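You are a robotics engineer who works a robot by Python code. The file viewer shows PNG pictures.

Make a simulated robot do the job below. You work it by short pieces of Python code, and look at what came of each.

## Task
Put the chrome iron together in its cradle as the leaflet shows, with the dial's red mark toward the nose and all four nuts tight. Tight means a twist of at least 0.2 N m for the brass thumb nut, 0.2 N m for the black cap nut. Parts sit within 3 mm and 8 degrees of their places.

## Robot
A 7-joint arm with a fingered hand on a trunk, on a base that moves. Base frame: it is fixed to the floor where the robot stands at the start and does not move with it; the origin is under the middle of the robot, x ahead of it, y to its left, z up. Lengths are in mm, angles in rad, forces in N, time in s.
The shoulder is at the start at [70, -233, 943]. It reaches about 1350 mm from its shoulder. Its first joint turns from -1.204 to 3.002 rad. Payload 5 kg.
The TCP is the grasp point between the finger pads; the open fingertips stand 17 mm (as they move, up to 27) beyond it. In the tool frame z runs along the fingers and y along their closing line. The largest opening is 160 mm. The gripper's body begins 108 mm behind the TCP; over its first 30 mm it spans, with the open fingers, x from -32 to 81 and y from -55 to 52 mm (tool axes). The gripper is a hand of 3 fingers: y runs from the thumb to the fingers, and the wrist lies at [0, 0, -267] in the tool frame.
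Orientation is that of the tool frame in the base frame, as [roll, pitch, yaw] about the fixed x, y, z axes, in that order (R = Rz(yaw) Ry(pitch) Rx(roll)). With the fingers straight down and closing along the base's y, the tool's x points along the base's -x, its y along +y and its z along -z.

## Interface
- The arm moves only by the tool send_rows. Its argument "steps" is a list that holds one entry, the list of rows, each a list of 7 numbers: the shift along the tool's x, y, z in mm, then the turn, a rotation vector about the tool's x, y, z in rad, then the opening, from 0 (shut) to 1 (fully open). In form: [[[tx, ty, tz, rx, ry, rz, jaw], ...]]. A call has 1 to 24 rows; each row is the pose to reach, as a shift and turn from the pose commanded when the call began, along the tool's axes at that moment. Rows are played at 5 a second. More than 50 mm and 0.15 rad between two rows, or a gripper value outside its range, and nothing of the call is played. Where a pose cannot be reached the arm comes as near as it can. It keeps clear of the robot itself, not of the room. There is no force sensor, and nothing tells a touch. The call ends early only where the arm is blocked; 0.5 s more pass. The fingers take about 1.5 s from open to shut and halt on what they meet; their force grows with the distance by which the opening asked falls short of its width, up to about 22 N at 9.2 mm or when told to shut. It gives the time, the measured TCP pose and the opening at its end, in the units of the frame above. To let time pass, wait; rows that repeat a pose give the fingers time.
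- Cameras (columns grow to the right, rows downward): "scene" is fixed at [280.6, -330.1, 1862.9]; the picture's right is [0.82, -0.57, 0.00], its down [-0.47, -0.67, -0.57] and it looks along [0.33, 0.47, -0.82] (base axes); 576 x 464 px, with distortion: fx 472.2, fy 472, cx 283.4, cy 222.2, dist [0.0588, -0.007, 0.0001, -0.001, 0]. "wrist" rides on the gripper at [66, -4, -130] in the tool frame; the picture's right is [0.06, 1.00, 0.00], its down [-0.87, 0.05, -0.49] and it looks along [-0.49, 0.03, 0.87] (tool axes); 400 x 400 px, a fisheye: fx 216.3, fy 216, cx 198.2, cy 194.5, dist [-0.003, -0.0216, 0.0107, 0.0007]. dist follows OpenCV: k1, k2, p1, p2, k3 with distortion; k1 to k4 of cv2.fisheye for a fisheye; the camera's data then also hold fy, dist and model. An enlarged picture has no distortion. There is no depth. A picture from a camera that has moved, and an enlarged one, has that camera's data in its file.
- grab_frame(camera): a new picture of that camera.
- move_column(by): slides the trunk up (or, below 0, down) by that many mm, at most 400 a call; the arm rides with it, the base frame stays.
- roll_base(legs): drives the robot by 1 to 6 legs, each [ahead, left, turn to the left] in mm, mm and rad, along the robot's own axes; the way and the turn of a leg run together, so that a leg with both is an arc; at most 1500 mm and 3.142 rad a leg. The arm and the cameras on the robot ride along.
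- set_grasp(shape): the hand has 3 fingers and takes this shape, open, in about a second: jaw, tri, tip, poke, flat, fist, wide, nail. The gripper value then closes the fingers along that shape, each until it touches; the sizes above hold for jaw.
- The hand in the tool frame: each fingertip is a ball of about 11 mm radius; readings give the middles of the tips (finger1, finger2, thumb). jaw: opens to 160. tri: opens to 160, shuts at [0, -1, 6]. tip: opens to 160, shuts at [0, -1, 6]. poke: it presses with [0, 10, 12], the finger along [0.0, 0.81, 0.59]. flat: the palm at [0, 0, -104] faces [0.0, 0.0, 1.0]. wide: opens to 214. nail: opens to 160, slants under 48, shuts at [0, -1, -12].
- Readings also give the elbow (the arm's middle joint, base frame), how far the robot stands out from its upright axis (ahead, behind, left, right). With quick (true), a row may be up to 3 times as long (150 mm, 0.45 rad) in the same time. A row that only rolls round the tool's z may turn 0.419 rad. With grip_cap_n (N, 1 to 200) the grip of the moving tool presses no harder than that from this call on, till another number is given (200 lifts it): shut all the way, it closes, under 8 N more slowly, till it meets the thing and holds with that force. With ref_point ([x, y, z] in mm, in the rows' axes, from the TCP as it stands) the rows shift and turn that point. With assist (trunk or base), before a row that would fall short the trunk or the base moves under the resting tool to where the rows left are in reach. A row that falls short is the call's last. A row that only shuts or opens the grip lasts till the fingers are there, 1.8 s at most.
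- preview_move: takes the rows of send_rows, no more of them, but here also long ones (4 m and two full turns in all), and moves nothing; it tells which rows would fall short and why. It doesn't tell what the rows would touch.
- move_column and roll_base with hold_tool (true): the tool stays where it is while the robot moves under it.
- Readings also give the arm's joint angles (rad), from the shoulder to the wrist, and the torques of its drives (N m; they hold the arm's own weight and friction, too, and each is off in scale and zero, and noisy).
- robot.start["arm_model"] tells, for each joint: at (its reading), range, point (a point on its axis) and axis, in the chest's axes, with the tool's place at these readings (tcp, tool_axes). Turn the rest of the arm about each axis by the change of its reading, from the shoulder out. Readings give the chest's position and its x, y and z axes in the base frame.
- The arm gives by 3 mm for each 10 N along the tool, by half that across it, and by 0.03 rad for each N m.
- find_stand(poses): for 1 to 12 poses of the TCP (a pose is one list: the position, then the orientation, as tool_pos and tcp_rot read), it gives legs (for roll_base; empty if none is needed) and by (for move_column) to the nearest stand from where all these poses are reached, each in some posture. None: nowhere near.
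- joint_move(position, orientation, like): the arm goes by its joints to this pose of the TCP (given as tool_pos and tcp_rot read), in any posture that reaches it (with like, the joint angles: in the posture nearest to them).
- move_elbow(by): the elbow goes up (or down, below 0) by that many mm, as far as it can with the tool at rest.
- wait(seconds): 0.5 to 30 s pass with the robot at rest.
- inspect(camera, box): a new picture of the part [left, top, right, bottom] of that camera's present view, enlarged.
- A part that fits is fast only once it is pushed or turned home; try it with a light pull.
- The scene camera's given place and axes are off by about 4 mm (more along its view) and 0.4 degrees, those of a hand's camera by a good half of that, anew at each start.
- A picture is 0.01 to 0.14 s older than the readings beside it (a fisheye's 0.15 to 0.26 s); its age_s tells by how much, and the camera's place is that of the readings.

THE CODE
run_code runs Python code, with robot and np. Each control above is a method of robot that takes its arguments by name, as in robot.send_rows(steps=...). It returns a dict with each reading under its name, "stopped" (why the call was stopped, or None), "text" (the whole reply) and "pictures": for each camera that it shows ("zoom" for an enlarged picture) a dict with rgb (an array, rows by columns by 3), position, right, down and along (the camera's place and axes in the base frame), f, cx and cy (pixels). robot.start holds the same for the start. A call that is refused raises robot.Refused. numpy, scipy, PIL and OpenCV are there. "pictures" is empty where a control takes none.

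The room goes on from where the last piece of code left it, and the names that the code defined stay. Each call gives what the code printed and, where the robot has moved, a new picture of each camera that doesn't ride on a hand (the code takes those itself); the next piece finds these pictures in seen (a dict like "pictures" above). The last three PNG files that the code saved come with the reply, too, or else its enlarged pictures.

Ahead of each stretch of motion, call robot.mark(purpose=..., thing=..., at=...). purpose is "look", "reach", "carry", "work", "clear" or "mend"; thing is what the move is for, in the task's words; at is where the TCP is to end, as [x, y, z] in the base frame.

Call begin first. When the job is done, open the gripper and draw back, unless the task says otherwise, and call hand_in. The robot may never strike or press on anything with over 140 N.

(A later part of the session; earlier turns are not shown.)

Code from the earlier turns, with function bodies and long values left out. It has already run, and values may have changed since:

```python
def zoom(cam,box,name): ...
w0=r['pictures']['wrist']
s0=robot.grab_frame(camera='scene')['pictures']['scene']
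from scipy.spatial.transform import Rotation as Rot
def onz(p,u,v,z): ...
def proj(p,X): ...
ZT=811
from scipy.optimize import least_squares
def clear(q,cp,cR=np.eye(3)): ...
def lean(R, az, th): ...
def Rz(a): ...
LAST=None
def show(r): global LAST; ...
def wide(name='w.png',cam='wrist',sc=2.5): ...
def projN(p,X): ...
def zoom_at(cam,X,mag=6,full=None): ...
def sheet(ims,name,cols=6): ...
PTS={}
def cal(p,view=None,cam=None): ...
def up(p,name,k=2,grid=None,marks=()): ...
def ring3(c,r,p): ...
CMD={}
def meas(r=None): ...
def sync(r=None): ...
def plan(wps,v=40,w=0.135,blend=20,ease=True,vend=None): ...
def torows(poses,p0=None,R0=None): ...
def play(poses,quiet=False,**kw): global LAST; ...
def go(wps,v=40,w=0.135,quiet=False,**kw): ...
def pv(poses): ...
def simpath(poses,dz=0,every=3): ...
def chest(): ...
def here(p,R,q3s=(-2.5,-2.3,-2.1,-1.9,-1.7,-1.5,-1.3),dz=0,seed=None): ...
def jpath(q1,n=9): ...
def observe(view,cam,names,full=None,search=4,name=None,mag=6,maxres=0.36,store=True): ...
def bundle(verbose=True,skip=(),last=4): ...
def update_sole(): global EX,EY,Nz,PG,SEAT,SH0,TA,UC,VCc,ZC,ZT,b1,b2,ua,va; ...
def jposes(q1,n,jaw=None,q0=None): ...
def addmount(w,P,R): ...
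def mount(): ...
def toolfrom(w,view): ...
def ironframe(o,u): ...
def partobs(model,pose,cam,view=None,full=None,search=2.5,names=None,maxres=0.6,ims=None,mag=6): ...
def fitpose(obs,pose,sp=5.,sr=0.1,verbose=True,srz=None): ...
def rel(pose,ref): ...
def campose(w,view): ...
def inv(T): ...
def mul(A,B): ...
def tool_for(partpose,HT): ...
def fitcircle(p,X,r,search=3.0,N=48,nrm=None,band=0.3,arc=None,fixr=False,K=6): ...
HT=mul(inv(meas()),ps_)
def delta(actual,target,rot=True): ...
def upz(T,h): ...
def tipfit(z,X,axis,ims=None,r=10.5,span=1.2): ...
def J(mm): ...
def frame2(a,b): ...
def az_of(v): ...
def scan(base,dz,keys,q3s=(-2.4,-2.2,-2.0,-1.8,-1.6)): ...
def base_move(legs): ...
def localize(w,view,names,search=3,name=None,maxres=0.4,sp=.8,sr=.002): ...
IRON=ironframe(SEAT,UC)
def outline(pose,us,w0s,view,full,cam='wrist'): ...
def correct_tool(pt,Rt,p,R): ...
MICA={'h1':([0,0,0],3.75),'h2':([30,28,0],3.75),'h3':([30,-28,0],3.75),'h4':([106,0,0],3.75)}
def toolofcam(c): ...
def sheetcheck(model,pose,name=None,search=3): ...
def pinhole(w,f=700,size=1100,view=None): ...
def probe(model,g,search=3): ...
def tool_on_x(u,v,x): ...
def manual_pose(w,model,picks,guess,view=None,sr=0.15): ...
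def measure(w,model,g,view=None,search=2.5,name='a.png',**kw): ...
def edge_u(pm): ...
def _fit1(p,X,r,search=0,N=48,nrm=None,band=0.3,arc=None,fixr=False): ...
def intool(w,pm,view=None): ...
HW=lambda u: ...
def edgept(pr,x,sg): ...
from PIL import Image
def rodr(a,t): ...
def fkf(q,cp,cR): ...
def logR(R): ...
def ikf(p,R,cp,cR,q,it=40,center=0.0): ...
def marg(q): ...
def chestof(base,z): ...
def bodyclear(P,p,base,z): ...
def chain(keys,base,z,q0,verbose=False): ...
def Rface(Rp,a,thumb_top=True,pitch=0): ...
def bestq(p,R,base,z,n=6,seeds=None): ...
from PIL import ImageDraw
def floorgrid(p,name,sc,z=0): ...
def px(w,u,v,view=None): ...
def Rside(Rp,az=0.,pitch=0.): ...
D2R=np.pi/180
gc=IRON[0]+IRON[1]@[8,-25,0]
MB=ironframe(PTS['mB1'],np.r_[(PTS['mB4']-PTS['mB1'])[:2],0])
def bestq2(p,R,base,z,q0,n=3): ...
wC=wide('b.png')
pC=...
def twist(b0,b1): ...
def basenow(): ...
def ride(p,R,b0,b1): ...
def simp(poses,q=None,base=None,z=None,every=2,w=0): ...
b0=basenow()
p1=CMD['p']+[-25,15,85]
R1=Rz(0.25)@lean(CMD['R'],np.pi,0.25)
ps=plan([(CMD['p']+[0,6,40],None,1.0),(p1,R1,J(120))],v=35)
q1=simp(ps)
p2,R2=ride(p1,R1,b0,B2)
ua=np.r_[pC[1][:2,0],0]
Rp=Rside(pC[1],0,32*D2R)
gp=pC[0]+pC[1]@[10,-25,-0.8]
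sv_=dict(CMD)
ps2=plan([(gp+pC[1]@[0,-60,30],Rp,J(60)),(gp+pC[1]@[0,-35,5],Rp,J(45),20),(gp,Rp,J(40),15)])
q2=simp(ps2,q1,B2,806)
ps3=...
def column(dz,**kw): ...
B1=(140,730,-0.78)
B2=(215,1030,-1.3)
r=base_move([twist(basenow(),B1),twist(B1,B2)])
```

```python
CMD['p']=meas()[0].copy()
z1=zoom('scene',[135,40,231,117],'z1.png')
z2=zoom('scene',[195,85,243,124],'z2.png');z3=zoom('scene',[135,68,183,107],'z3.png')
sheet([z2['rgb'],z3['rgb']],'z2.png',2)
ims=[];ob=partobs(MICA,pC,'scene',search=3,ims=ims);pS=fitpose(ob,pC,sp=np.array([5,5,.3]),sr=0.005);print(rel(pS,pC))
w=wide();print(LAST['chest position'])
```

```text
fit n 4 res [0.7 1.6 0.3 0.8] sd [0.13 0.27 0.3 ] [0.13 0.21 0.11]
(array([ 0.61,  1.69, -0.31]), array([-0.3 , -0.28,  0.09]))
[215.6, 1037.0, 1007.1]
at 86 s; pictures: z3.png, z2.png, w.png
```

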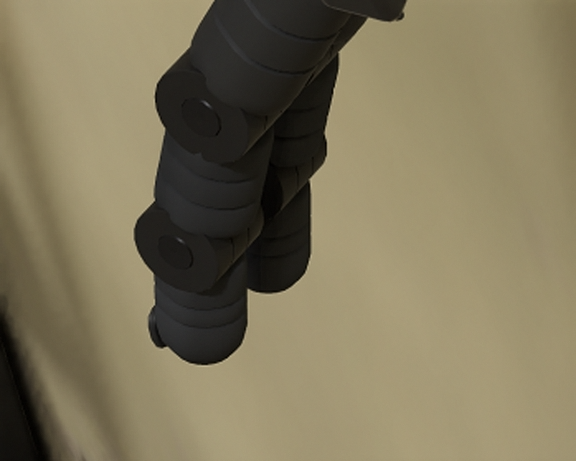

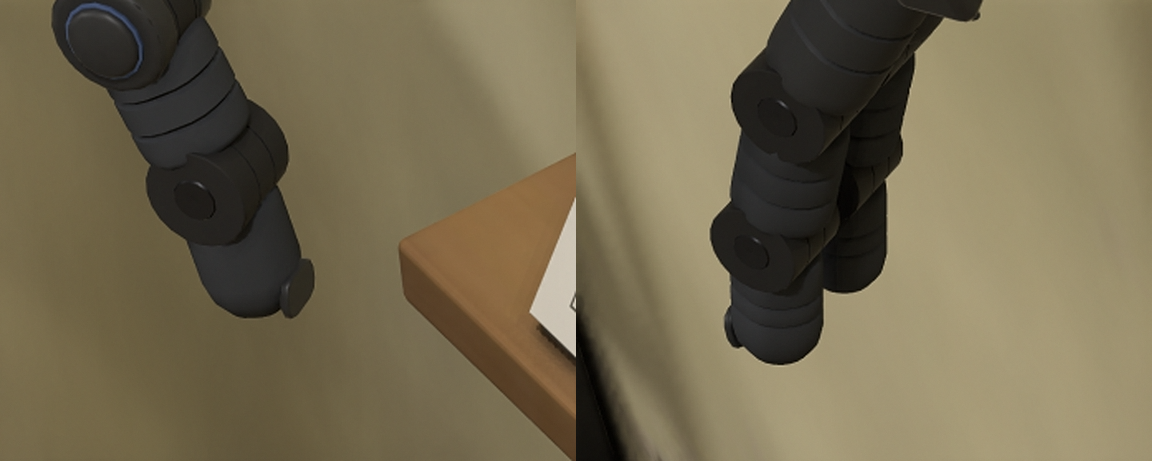

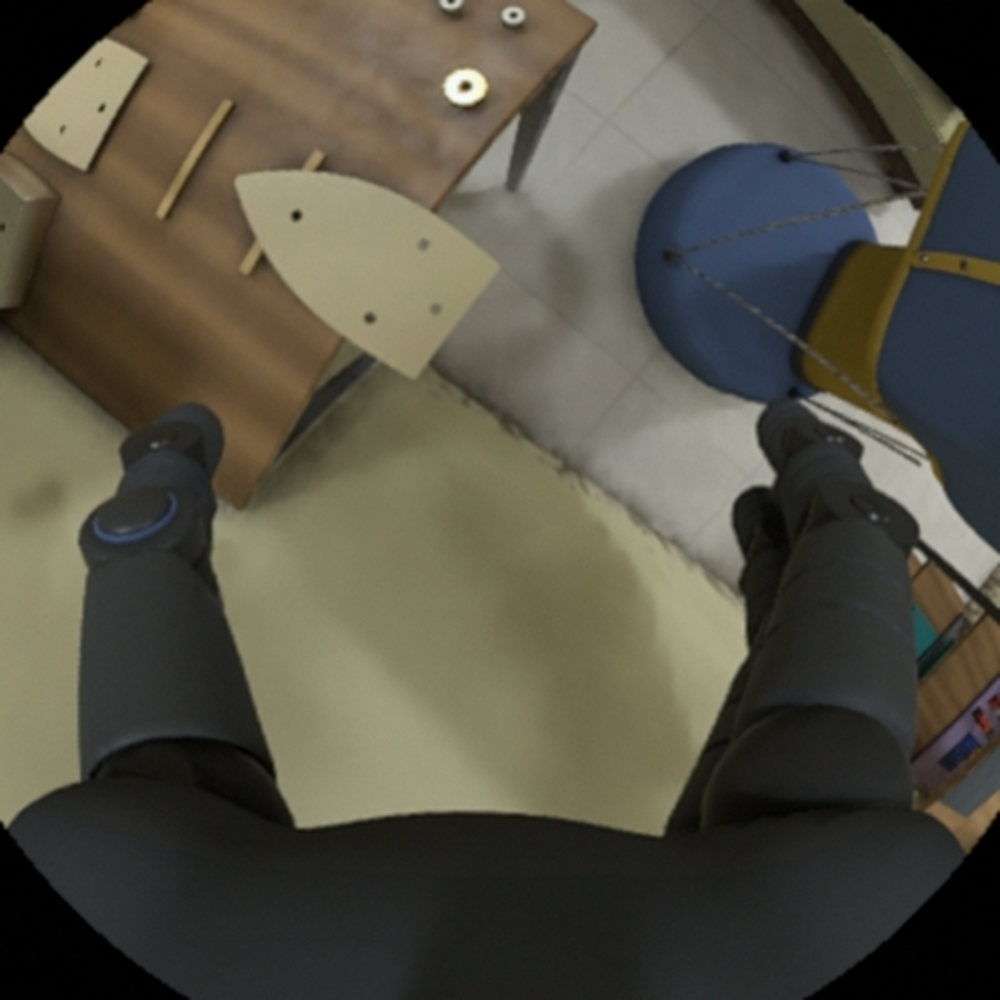

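```python
AZ=-6*D2R
Rp=Rside(pC[1],AZ,32*D2R);gp=pC[0]+pC[1]@[8,-25,-0.8]
ps=plan([(gp+pC[1]@[-12,-65,55],Rp,J(65)),(gp+pC[1]@[-7,-42,10],Rp,J(50),20)],v=40)
q_=simp(ps,every=3);x=pv(ps)
if 'short' not in x['text'] or 'no row' in x['text'].lower():
    r=play(ps+[ps[-1]]);print(r['fingertips']);w40=wide()
```

```text
0 [638. 649. 989.] [ 2.49 -0.17 -1.72  1.74 -1.14  0.78 -0.02] e0.0 m0.09 367.0 285.0 250.0 [ 214.  618. 1439.]
3 [611. 638. 947.] [ 2.43 -0.   -1.69  2.06 -0.97  0.34 -0.03] e0.0 m0.26 378.0 308.0 269.0 [ 131.  563. 1429.]
6 [585. 628. 905.] [ 2.33  0.14 -1.75  2.32 -0.82 -0.13 -0.22] e0.0 m0.20 395.0 351.0 302.0 [  63.  505. 1389.]
9 [559. 617. 863.] [ 2.07  0.34 -1.84  2.47 -0.57 -0.55 -0.78] e0.0 m0.04 419.0 406.0 342.0 [ -28.  412. 1259.]
12 [570. 607. 815.] [ 1.85  0.4  -1.87  2.45 -0.4  -0.65 -1.17] e0.0 m0.07 423.0 419.0 369.0 [ -54.  372. 1144.]
13 [575. 606. 806.] [ 1.83  0.4  -1.88  2.43 -0.39 -0.66 -1.2 ] e0.0 m0.08 421.0 417.0 372.0 [ -49.  369. 1133.]
preview: every row is in reach
fingertips at the last pose, as now bent (base frame): [[531.0, 586.0, 728.0], [533.0, 616.0, 725.0], [626.0, 609.0, 883.0]]
t 90.6 pos [573.9, 605.9, 805.9] rot [-2.111, -0.096, -1.66] open 49.9 stopped None
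  q [ 1.87  0.37 -1.89  2.44 -0.41 -0.69 -1.13] elbow [-34.4, 374.0, 1151.7] base [217.0, 1040.7, -1.324] chest z 1004.4 shelf: 418.0 416.0 371.0
  err [-0.87  0.12 -0.43] [-0.03  0.3  -1.2 ]
[[14.1, 34.7, 7.2], [-14.0, 35.4, 6.0], [0.3, -36.5, 5.7]]
at 91 s; pictures: scene, w.png
```

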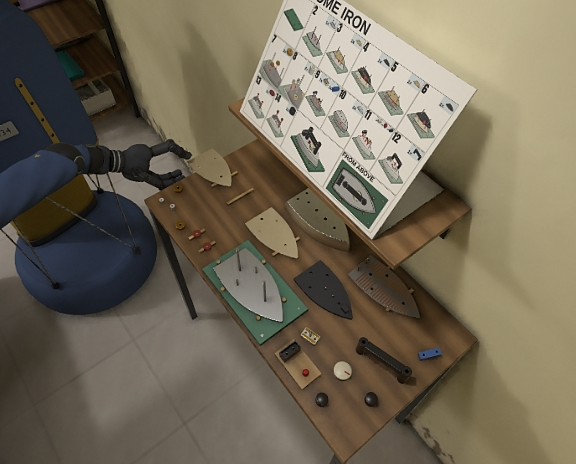

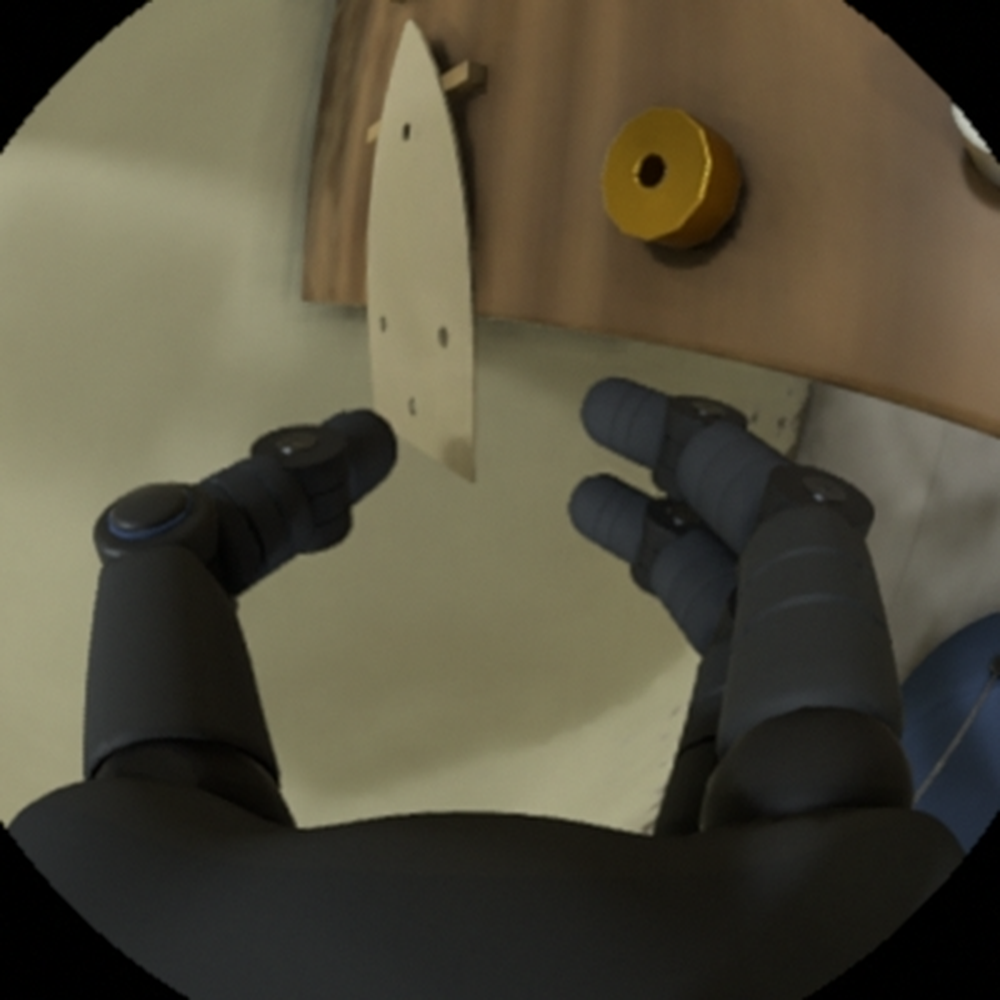

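```python
addmount(w40,*meas())
g=manual_pose(w40,MICA,{'h1':(412,405),'h2':(383,324),'h3':(443,336),'h4':(406,131)},pC,sr=0.02)
print('manual vs pC',rel(g,pC))
ims=[];ob=partobs(MICA,g,'wrist',None,w40,search=2.5,ims=ims,maxres=0.8);sheet(ims,'a.png')
pD=fitpose(ob,g,sr=0.01);print(rel(pD,pC))
print(onz(*px(w40,655,172),811.5),PTS['nutA'])
pt,Rt=toolofcam(campose(w40,None));print('tool in sheet',rel((pt,Rt),pD)[0])
print('table edge',[np.round(pD[1].T@(onz(*px(w40,u,v),ZT)-pD[0]),1) for u,v in [(480,318),(650,343),(810,381),(990,432)]])
```

```text
manual vs pC (array([-1.  ,  2.38, -1.64]), array([-0.39, -0.24, -0.13]))
fit n 4 res [0.3 0.1 0.2 0.1] sd [0.32 0.07 0.15] [0.13 0.17 0.14]
(array([-1.65,  0.79, -1.64]), array([-0.71, -0.39,  0.1 ]))
[522.34 535.65 811.5 ] [525.   533.1  811.47]
tool in sheet [  0.68 -69.41   8.95]
table edge [array([ 38.1, -50.2,  -0.5]), array([  39.1, -115.2,   -0.5]), array([  39.1, -150. ,   -0.5]), array([  40.1, -180.3,   -0.6])]
at 91 s; pictures: a.png
```

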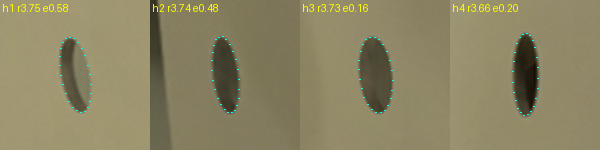

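```python
G=pD[0]+pD[1]@[8,-27.5,4.5];RG=Rside(pD[1],AZ,32*D2R)
tp,tR=correct_tool(pt,Rt,G,RG)
r=play(plan([(tp+[0,0,-2],tR,J(34),14)])+[(tp,tR,J(18))],quiet=True)
r=play([(tp,tR,0)],grip_cap_n=10);print(r['fingertips'])
w41=wide('a.png')
```

```text
t 94.0 pos [616.0, 598.1, 803.5] rot [-2.113, -0.1, -1.632] open 1.2 stopped None
  q [ 1.86  0.32 -1.88  2.36 -0.39 -0.64 -1.16] elbow [-4.0, 371.1, 1148.6] base [217.0, 1040.7, -1.324] chest z 1004.2 shelf: 382.0 381.0 353.0
  err [-0.95 -1.55  0.8 ] [ 0.12  0.12 -0.93]
[[14.4, 9.9, 6.0], [-15.1, 10.6, 6.2], [-0.3, -12.8, 4.2]]
at 94 s; pictures: scene, a.png
```

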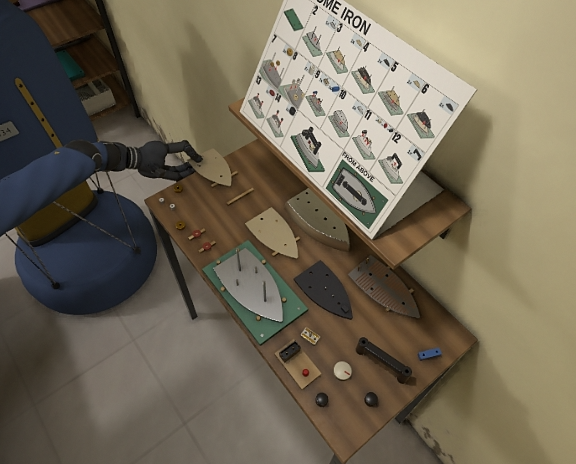

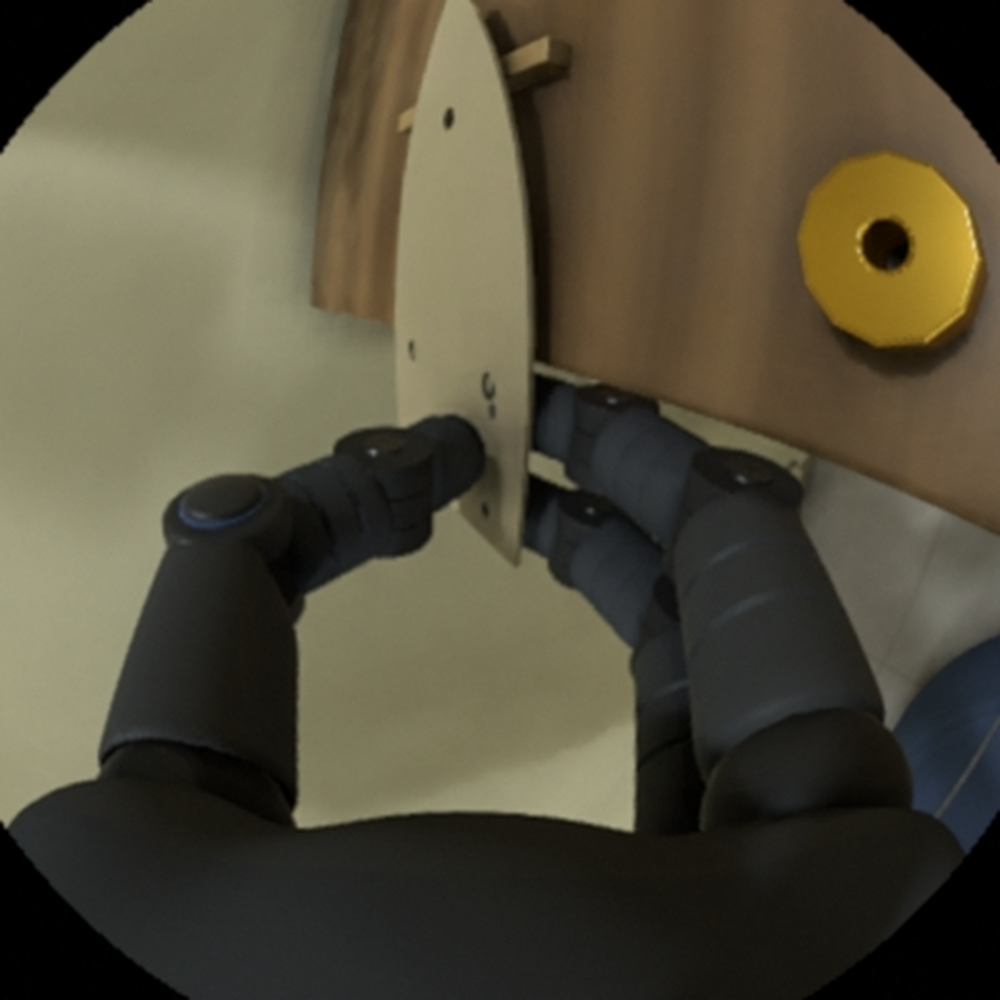

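```python
robot.mark(purpose='carry',thing='mica sheet',at=(gc+[0,0,55]).round().tolist())
RL=Rside(IRON[1],AZ,16*D2R)
r=play(plan([(tp+[2,-3,25],None,0,12),(tp+[0,-20,70],RL,0,20)]));print(r['fingertips'])
w42=wide('a.png')
zs=zoom('scene',[165,120,261,197],'b.png')
```

```text
t 95.8 pos [615.8, 577.5, 873.5] rot [-1.854, -0.002, -1.645] open 0.5 stopped None
  q [ 1.72  0.47 -1.81  2.37 -0.11 -0.61 -1.42] elbow [-82.2, 363.7, 1071.7] base [217.1, 1040.7, -1.324] chest z 1005.8 shelf: 418.0 388.0 301.0
  err [-1.15 -2.15  0.8 ] [-0.1   0.23 -1.13]
[[14.8, 8.4, 6.0], [-15.2, 7.7, 4.9], [0.0, -10.5, 4.4]]
at 96 s; pictures: scene, a.png, b.png
```

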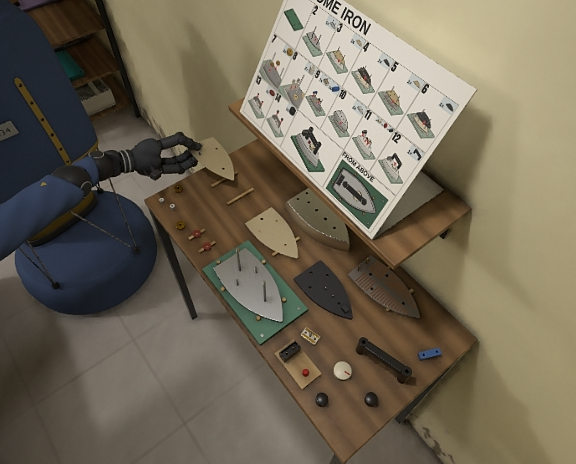

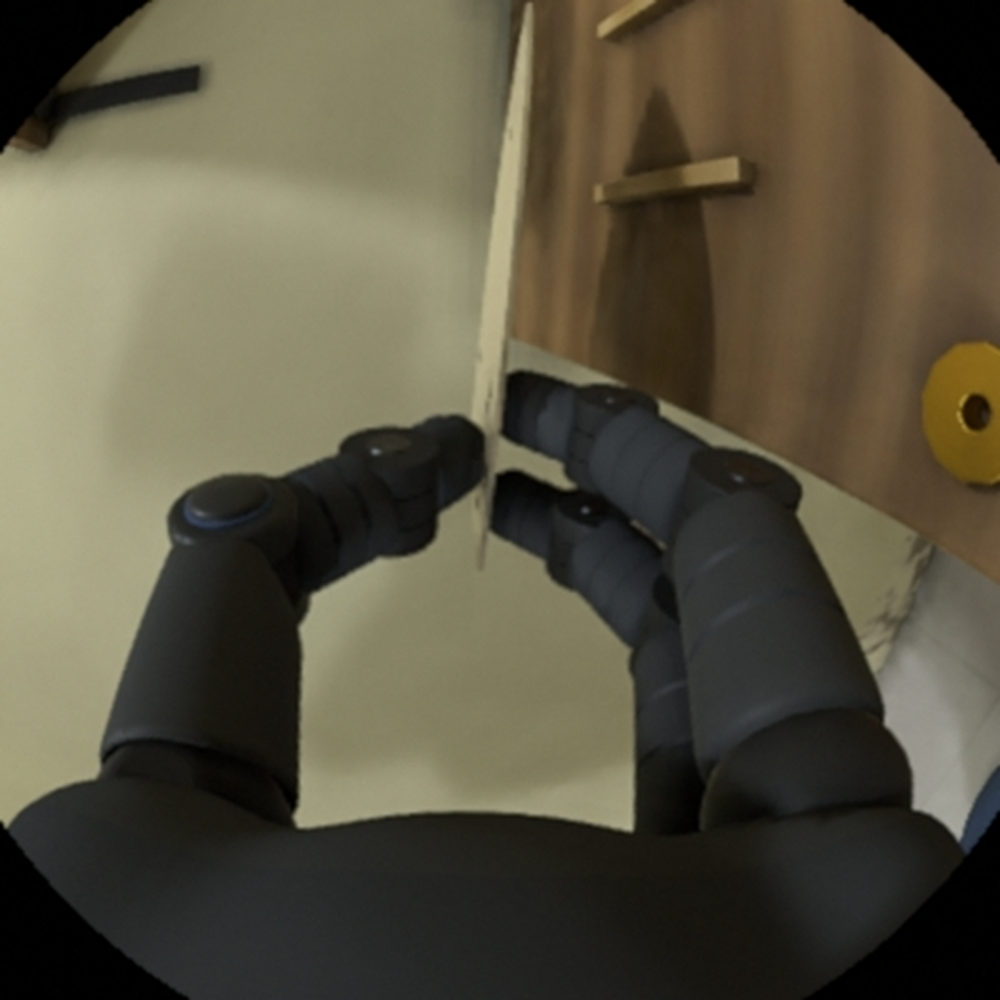

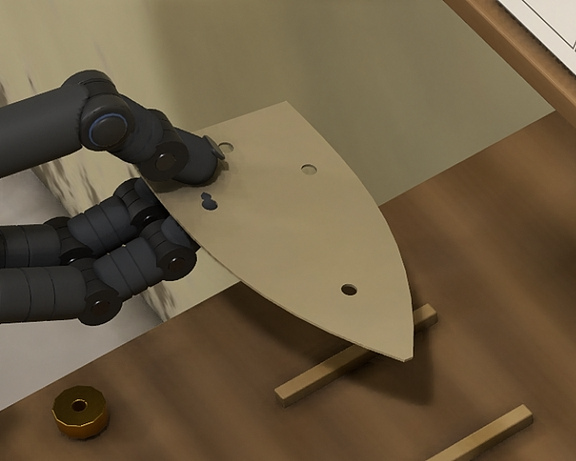

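```python
from scipy.ndimage import map_coordinates,gaussian_filter
def gray(z): 
    if '_g' not in z: z['_g']=gaussian_filter(z['rgb'].astype(float),(1,1,0))
    return z['_g']
def edgefind(z,X,X2,rng_px=8,minc=4):
    """strongest edge across the image of the segment X->X2, near X; gives uv, normal, contrast"""
    a=projN(z,X);b=projN(z,X2);t=b-a;n=np.array([-t[1],t[0]])/np.linalg.norm(t);t/=np.linalg.norm(t);H,W_=z['rgb'].shape[:2]
    if not (rng_px+3<a[0]<W_-rng_px-3 and rng_px+3<a[1]<H-rng_px-3): return None
    s=np.arange(-rng_px,rng_px+.01,.25);G=gray(z);pr=0
    for k in (-1.5,0,1.5):
        P=a+k*t+s[:,None]*n;pr=pr+np.stack([map_coordinates(G[...,c],[P[:,1],P[:,0]],order=1) for c in range(3)],1)/3
    d=np.linalg.norm(np.gradient(pr,.25,axis=0),axis=1);i=d.argmax()
    if d[i]<minc or i in (0,len(s)-1): return None
    w=np.clip(d-0.6*d[i],0,None)*(np.abs(s-s[i])<2);return a+n*(w@s/w.sum()),n,d[i]
# outline of the mica from sheet B (static, known pose)
zB=cal(zoom_at('scene',MB[0]+60*MB[1][:,0],mag=6))
US=np.array([-12,-5,5,15,25,35,45,55,65,75,85,95,125,135,145,151.]);hw=[]
for u in US:
    o=[]
    for sg in (1,-1):
        X=MB[0]+MB[1]@[u,sg*HW(u),0];X2=MB[0]+MB[1]@[u+1,sg*HW(u+1),0];e=edgefind(zB,X,X2,5)
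        if e is None: o.append(np.nan);continue
        L=MB[1].T@(onz(zB,*e[0],MB[0][2])-MB[0]);o.append(sg*L[1]-HW(L[0]))
    hw.append(o)
print(np.c_[US,np.round(hw,2)].T)
```

```text
[[-12.    -5.     5.    15.    25.    35.    45.    55.    65.    75.    85.    95.   125.   135.   145.   151.  ]
 [ -0.01   0.07  -0.04   0.08   0.13   0.05   0.09   0.08   0.06   0.23   0.19   0.41   0.2    0.05  -0.13  -0.44]
 [ -0.03   0.11   0.1    0.18   0.17   0.09   0.21   0.26   0.23   0.44   0.4    0.63   0.61   0.37   0.3   -0.11]]
at 96 s; pictures: 582_zoom.png
```

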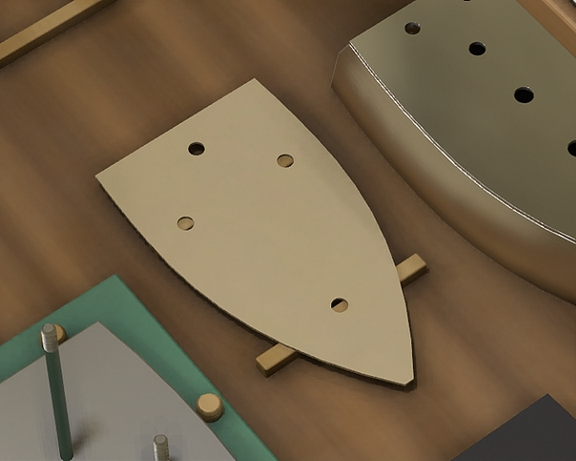

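```python
def outl(HWf,u0,u1,step=8):
    P=[]
    for u in np.arange(u0+4,u1-2,step):
        for sg in (1,-1):
            d=(HWf(u+1)-HWf(u-1))/2;P.append((np.array([u,sg*HWf(u),0]),np.array([1,sg*d,0]),np.array([-d,sg,0])))
    for v in np.arange(-HWf(u0)+5,HWf(u0)-4,step): P.append((np.array([u0,v,0]),np.array([0,1.,0]),np.array([-1.,0,0])))
    return P
MOUT=outl(lambda u:HW(u)+0.15,-16,154.7)
def fitsheet(g,views,OUT=MOUT,th=1.6,holes=(),rngs=(3,1.5,0.8),sp=3,sr=0.08,skip=None,name=None):
    o0,R0=g;c=np.array([50,0,0.]);x=np.zeros(6)
    def un(x):
        Rn=Rot.from_rotvec(x[3:]).as_matrix()@R0;return o0+R0@c+x[:3]-Rn@c,Rn
    for rg in rngs:
        o,R=un(x);E=[]
        for z in views:
            cam=R.T@(z['position']-o);scene=z['position'][2]>1800
            for L,T,N in OUT:
                if skip and skip(L,scene): continue
                L=L.copy();facing=(cam-L)@N>0
                if (cam[2]>0 and facing and not scene) or (cam[2]<0 and not facing): L[2]=-th
                X=o+R@L;d=(X-z['position'])@z['along']
                if d<20: continue
                pm_=z['f']/d;e=edgefind(z,X,X+R@T,min(rg*pm_,30))
                if e is not None: E.append((z,L,e[0],e[1],pm_))
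        def f(x):
            o,R=un(x)
            return np.r_[[((projN(z,o+R@L)-uv)@n)/pm_/0.25 for z,L,uv,n,pm_ in E],np.ravel([(projN(z,o+R@L)-uv)/0.25 for n,L,z,uv in holes]),x[:3]/sp,x[3:]/sr]
        s=least_squares(f,x,loss='cauchy',f_scale=1.5,x_scale=[1,1,1,.01,.01,.01]);x=s.x
    res=s.fun[:len(E)]*.25;sd=np.sqrt(np.diag(np.linalg.inv(s.jac.T@s.jac)))
    print('edges',len(E),'inl',int((abs(res)<.4).sum()),'holes',s.fun[len(E):-6].round(1),'sd',sd[:3],np.degrees(sd[3:]))
    o,R=un(x)
    if name:
        ims=[]
        for z in views:
            im=Image.fromarray(z['rgb']);d=ImageDraw.Draw(im)
            for L,T,N in OUT:
                if (o+R@L-z['position'])@z['along']>20: u,v=projN(z,o+R@L);d.ellipse([u-1,v-1,u+1,v+1],fill='red')
            ims.append(np.array(im))
        sheet(ims,name,3)
    return o,R
def heldviews(w,g,view=None,pts=((5,-10),(60,0),(125,0)),mag=3.5,smag=6):
    fc=cal(w,view);V=[cal(zoom_at('scene',g[0]+g[1]@[65,0,0],mag=smag))]
    for u,v in pts: V.append(cal(zoom_at('wrist',g[0]+g[1]@[u,v,0],mag=mag,full=fc),view))
    return V
pt,Rt=toolofcam(campose(w42,None))
Rrel=Rside(np.eye(3),AZ,7*D2R);Rg=Rt@Rrel.T;g=(pt+Rt@[0,-1.3,5.3]-Rg@[8,-24,0],Rg)
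V=heldviews(w42,g)
mskip=lambda L,scene: (scene and L[0]<45 and L[1]<15) or (not scene and L[0]<28 and L[1]>-35)
pE=fitsheet(g,V,rngs=(6,4,2,1),sp=6,skip=mskip,name='a.png')
HT=mul(inv((pt,Rt)),pE);print(HT[0],np.degrees(logR(Rrel@HT[1])),'pinch at',inv(HT)[0]+inv(HT)[1]@[0,-1.3,5.3])
```

```text
edges 88 inl 75 holes [] sd [0.08 0.27 0.07] [0.09 0.07 0.13]
Traceback (most recent call last):
  File "code113", line 49, in <module>
    pE=fitsheet(g,V,rngs=(6,4,2,1),sp=6,skip=mskip,name='a.png')
  File "code113", line 39, in fitsheet
    sheet(ims,name,3)
    ~~~~~^^^^^^^^^^^^
  File "code24", line 54, in sheet
    for i,m in enumerate(ims): O[i//cols*h:(i//cols+1)*h,i%cols*w:(i%cols+1)*w]=m
                               ~^^^^^^^^^^^^^^^^^^^^^^^^^^^^^^^^^^^^^^^^^^^^^^^
ValueError: could not broadcast input array from shape (400,400,3) into shape (461,576,3)
at 96 s; pictures: 584_zoom.png, 585_zoom.png, 586_zoom.png
```

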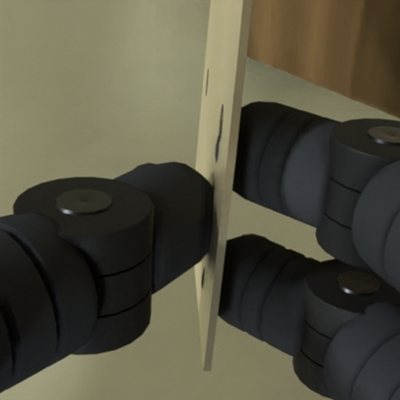

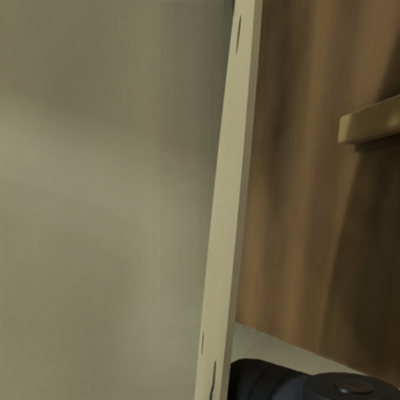

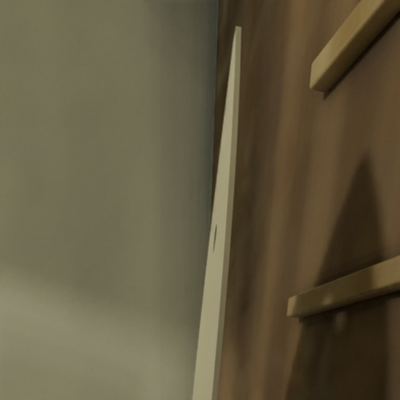

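```python
def sheet(ims,name,cols=4):
    h=max(m.shape[0] for m in ims);w=max(m.shape[1] for m in ims);cols=min(cols,len(ims));rows=-(-len(ims)//cols)
    O=np.zeros((rows*h,cols*w,3),np.uint8)
    for i,m in enumerate(ims): O[i//cols*h:i//cols*h+m.shape[0],i%cols*w:i%cols*w+m.shape[1]]=m
    Image.fromarray(O).save(name)
pE=fitsheet(g,V,rngs=(6,4,2,1),sp=6,skip=mskip,name='a.png')
HT=mul(inv((pt,Rt)),pE);print(HT[0],np.degrees(logR(Rrel@HT[1])),'pinch at',inv(HT)[0]+inv(HT)[1]@[0,-1.3,5.3])
print('sheet in world',pE[0],np.degrees(logR(IRON[1].T@pE[1])))
```

```text
edges 88 inl 75 holes [] sd [0.08 0.27 0.07] [0.09 0.07 0.13]
[-10.51  -4.16  29.32] [-4.18  3.31  1.16] pinch at [  7.45 -25.26  -1.31]
sheet in world [644.54 586.53 869.27] [-13.24   4.4   -0.06]
at 96 s; pictures: a.png
```

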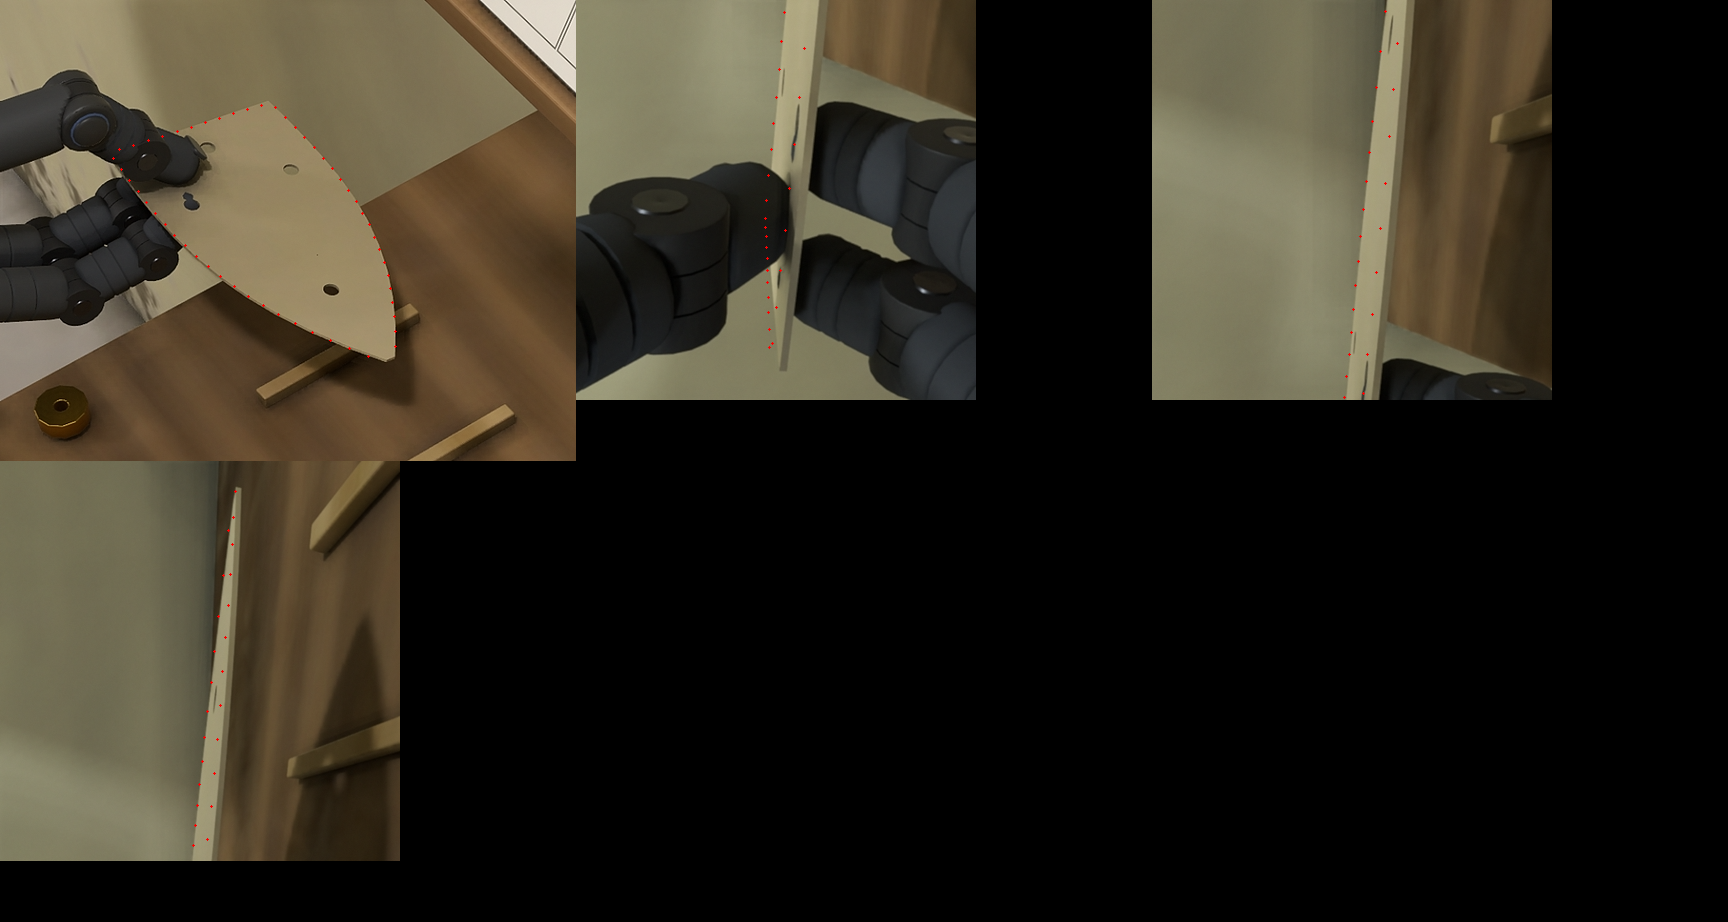

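```python
A_=lambda *a:np.array(a,float)
pk=[('hc',A_(-16,-45.1,0),V[1],A_(204,371)),('h2',A_(30,28,0),V[1],A_(207,82)),('h3',A_(30,-28,0),V[1],A_(220,122)),('h4',A_(106,0,0),V[2],A_(238,34)),('h2',A_(30,28,0),V[2],A_(202,343)),('nose',A_(154.7,-3,0),V[3],A_(235.5,26)),('h4',A_(106,0,0),V[3],A_(214,237))]
g2=fitpose(pk,pE)
pE=fitsheet(g2,V[1:],rngs=(.6,.5),skip=lambda L,s:(L[0]<25 and L[1]>-35),name='a.png',holes=pk)
HT=mul(inv((pt,Rt)),pE);print(HT[0],np.degrees(logR(Rrel@HT[1])),'pinch at',inv(HT)[0]+inv(HT)[1]@[0,-1.3,5.3])
print('sheet in world',pE[0],np.degrees(logR(IRON[1].T@pE[1])))
pS=fitsheet(pE,V[:1],rngs=(4,2,1),skip=mskip,sr=0.003,sp=np.array([5,5,.2]));print(rel(pS,pE))
```

```text
fit n 7 res [0.9 1.1 1.4 0.7 0.6 1.2 1.2] sd [0.19 0.08 0.09] [0.1  0.14 0.17]
edges 56 inl 56 holes [-5.9 -0.1 -2.4  1.7  0.8 -0.2 -1.6  0.   0.  -1.6  0.1 -6.5  1.4  3.1] sd [0.1  0.03 0.04] [0.05 0.05 0.12]
[-12.59  -3.21  27.86] [-3.34  3.03  2.04] pinch at [  9.28 -24.19  -0.03]
sheet in world [643.02 588.72 868.76] [-12.4    4.18   0.83]
edges 35 inl 35 holes [] sd [0.11 0.22 0.2 ] [0.13 0.23 0.1 ]
(array([1.22, 0.36, 0.21]), array([ 1.17,  0.09, -0.26]))
at 96 s; pictures: a.png
```

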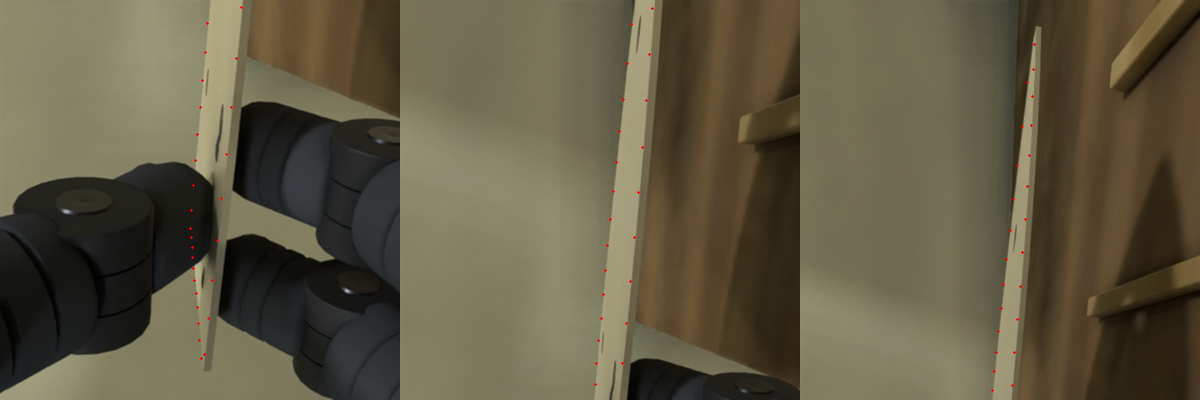

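```python
def over(h,roll=0.):
    return (IRON[0]+[0,0,h],IRON[1]@rodr([1,0,0],roll))
TG=over(101.9+11,-5*D2R);T=tool_for(TG,HT);tp,tR=correct_tool(pt,Rt,*T)
ps=plan([([555,470,935],tR),(tp+[-4,85,16],None),(tp+[0,12,6],None,None,30),(tp,None,None,12)],v=42)
simp(ps,every=4);x=pv(ps)
r=play(ps+[ps[-1]]);print(r['fingertips'])
w43=wide('b.png');g=mul(toolofcam(campose(w43,None)),HT);V=heldviews(w43,g,pts=((5,-10),(60,0),(125,0)))
sheet([z['rgb'] for z in V[1:]],'a.png',3);up(V[0],'c.png')
```

```text
0 [608. 563. 882.] [ 1.71  0.51 -1.81  2.36 -0.08 -0.55 -1.47] e0.0 m0.16 426.0 386.0 288.0 [-110.  365. 1063.]
4 [542. 428. 938.] [ 1.71  0.74 -1.79  2.24  0.01 -0.24 -1.59] e0.0 m0.27 484.0 402.0 215.0 [-233.  405. 1056.]
8 [497. 275. 948.] [ 1.72  0.8  -1.79  1.97  0.    0.1  -1.59] e0.0 m0.54 528.0 444.0 237.0 [-265.  421. 1058.]
12 [500. 194. 933.] [ 1.69  0.75 -1.8   1.79  0.02  0.23 -1.61] e0.0 m0.73 530.0 450.0 249.0 [-240.  407. 1048.]
preview: every row is in reach
fingertips at the last pose, as now bent (base frame): [[497.0, 180.0, 926.0], [498.0, 210.0, 925.0], [499.0, 196.0, 945.0]]
t 98.8 pos [493.4, 195.7, 934.7] rot [-1.717, -0.059, -1.653] open 0.2 stopped None
  q [ 1.71  0.77 -1.8   1.81  0.02  0.21 -1.61] elbow [-244.2, 414.9, 1058.9] base [217.0, 1040.8, -1.324] chest z 1004.8 shelf: 536.0 455.0 252.0
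  err [-6.86  1.4   1.54] [-0.01  0.2  -0.73]
[[14.8, 8.4, 6.0], [-15.2, 9.0, 6.3], [0.0, -10.5, 4.4]]
at 99 s; pictures: scene, b.png, a.png, c.png
```

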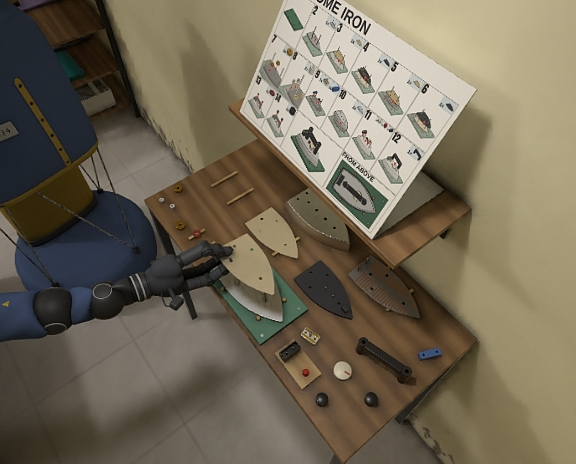

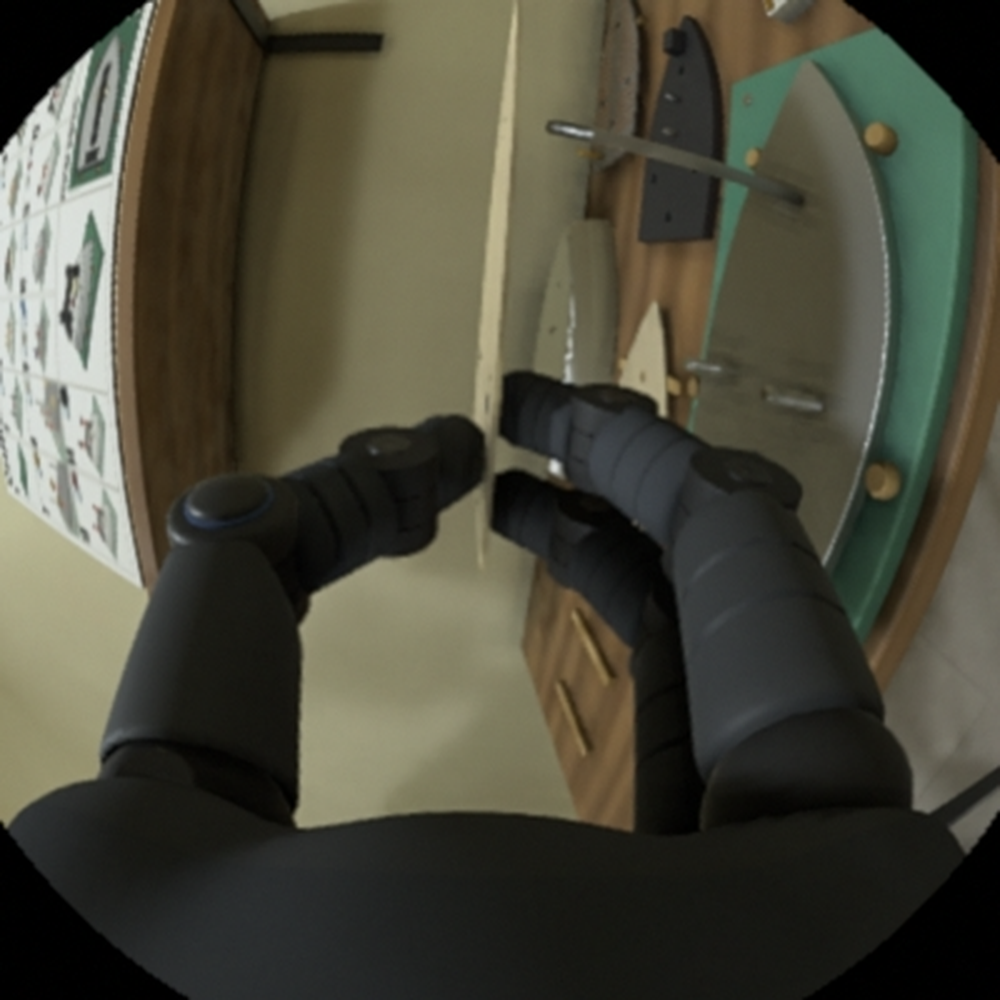

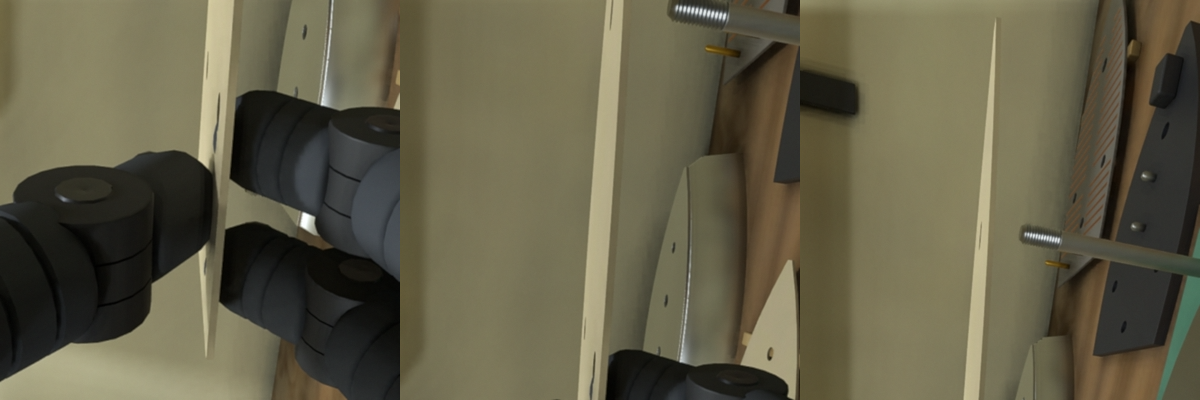

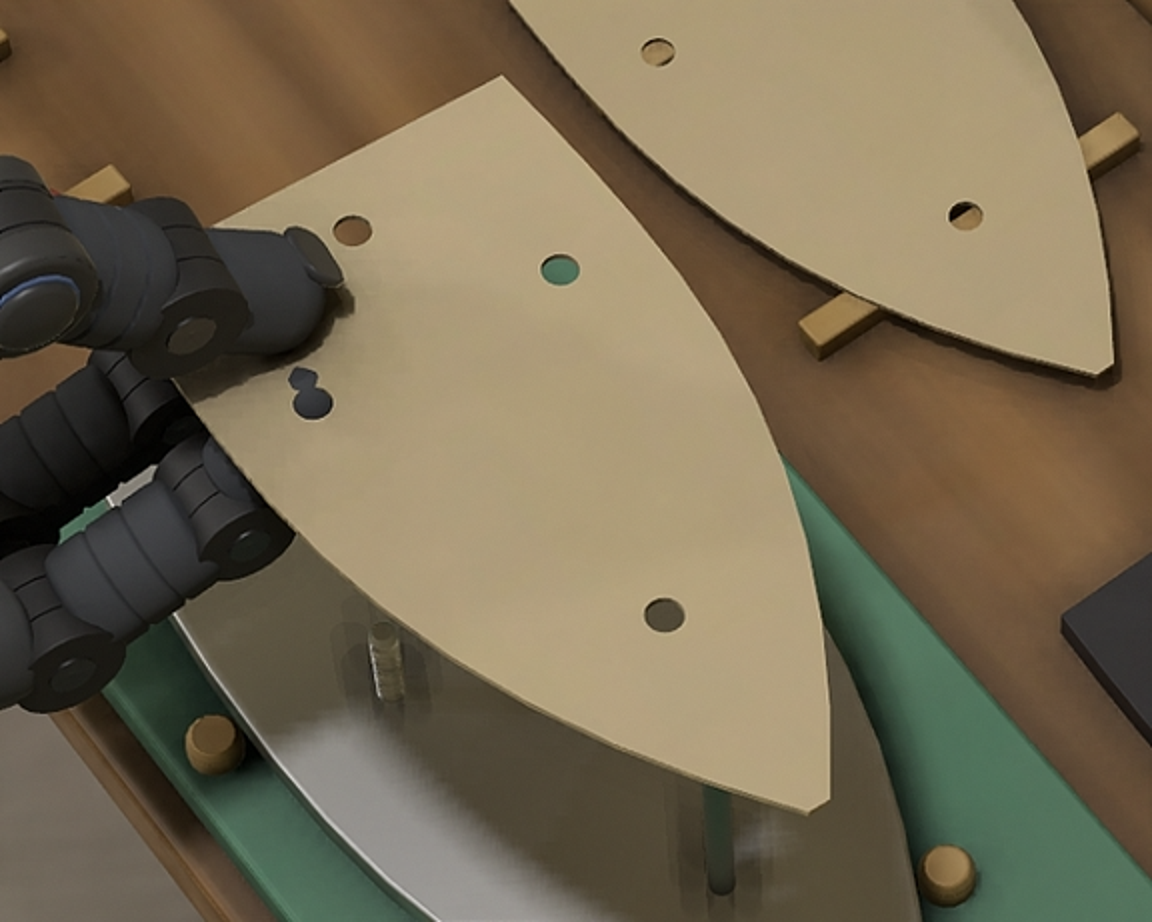

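```python
addmount(w43,*meas())
localize(w43,'w43',['pp1','pp2','pp3','pp4','cv3','cv4','cv5','cv6','mB2','mB4','scrF','el1','el3'],search=4,name='a.png',maxres=.6,sp=2,sr=.004)
pt,Rt=toolofcam(campose(w43,'w43'));g=mul((pt,Rt),HT);V=heldviews(w43,g,'w43',pts=((5,-10),(60,0),(125,0)))
fc=cal(w43,'w43');R1t=IRON[0]+IRON[1]@[0,0,101.9];R2t=IRON[0]+IRON[1]@[106.1,0,101.9]
za=cal(zoom_at('wrist',R2t+[0,0,3],mag=8,full=fc),'w43');zb=cal(zoom_at('wrist',R1t,mag=8,full=fc),'w43');zc=cal(zoom_at('wrist',IRON[0]+IRON[1]@[60,0,10],mag=2.5,full=fc),'w43')
def mk(z,pts,sc=1.5,col='red'):
    im=Image.fromarray(z['rgb']).resize((int(z['rgb'].shape[1]*sc),int(z['rgb'].shape[0]*sc)),Image.LANCZOS);d=ImageDraw.Draw(im)
    for X in pts:
        u,v=(projN(z,X)+.5)*sc;d.ellipse([u-1.5,v-1.5,u+1.5,v+1.5],fill=col)
    return np.array(im)
def ring(X,r,R=np.eye(3),n=12): return [X+R@[r*np.cos(a),r*np.sin(a),0] for a in np.arange(n)*2*np.pi/n]
pts=ring(R1t,2)+ring(R2t,2)+ring(R2t-[0,0,15],3)+ring(R1t-[0,0,10],3)+ring(R2t-[0,0,101.9],3)+ring(IRON[0]+IRON[1]@[29.8,-28,25.6],2)+ring(IRON[0]+IRON[1]@[29.8,28,25.6],2)
sheet([mk(z,pts) for z in (za,zb,zc)],'b.png',3)
sheet([z['rgb'] for z in V[1:]],'c.png',3)
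```

```text
loc w43 ['pp1', 'pp2', 'pp4', 'cv5', 'cv6', 'mB4', 'scrF', 'el1', 'el3'] res [0.2 0.1 0.1 0.1 0.3 0.1 0.5 0.2 0. ] world corr [-1.43  2.67  0.53] [-0.01 -0.18  0.01] sd [0.5  0.46 0.31]
at 99 s; pictures: a.png, b.png, c.png
```

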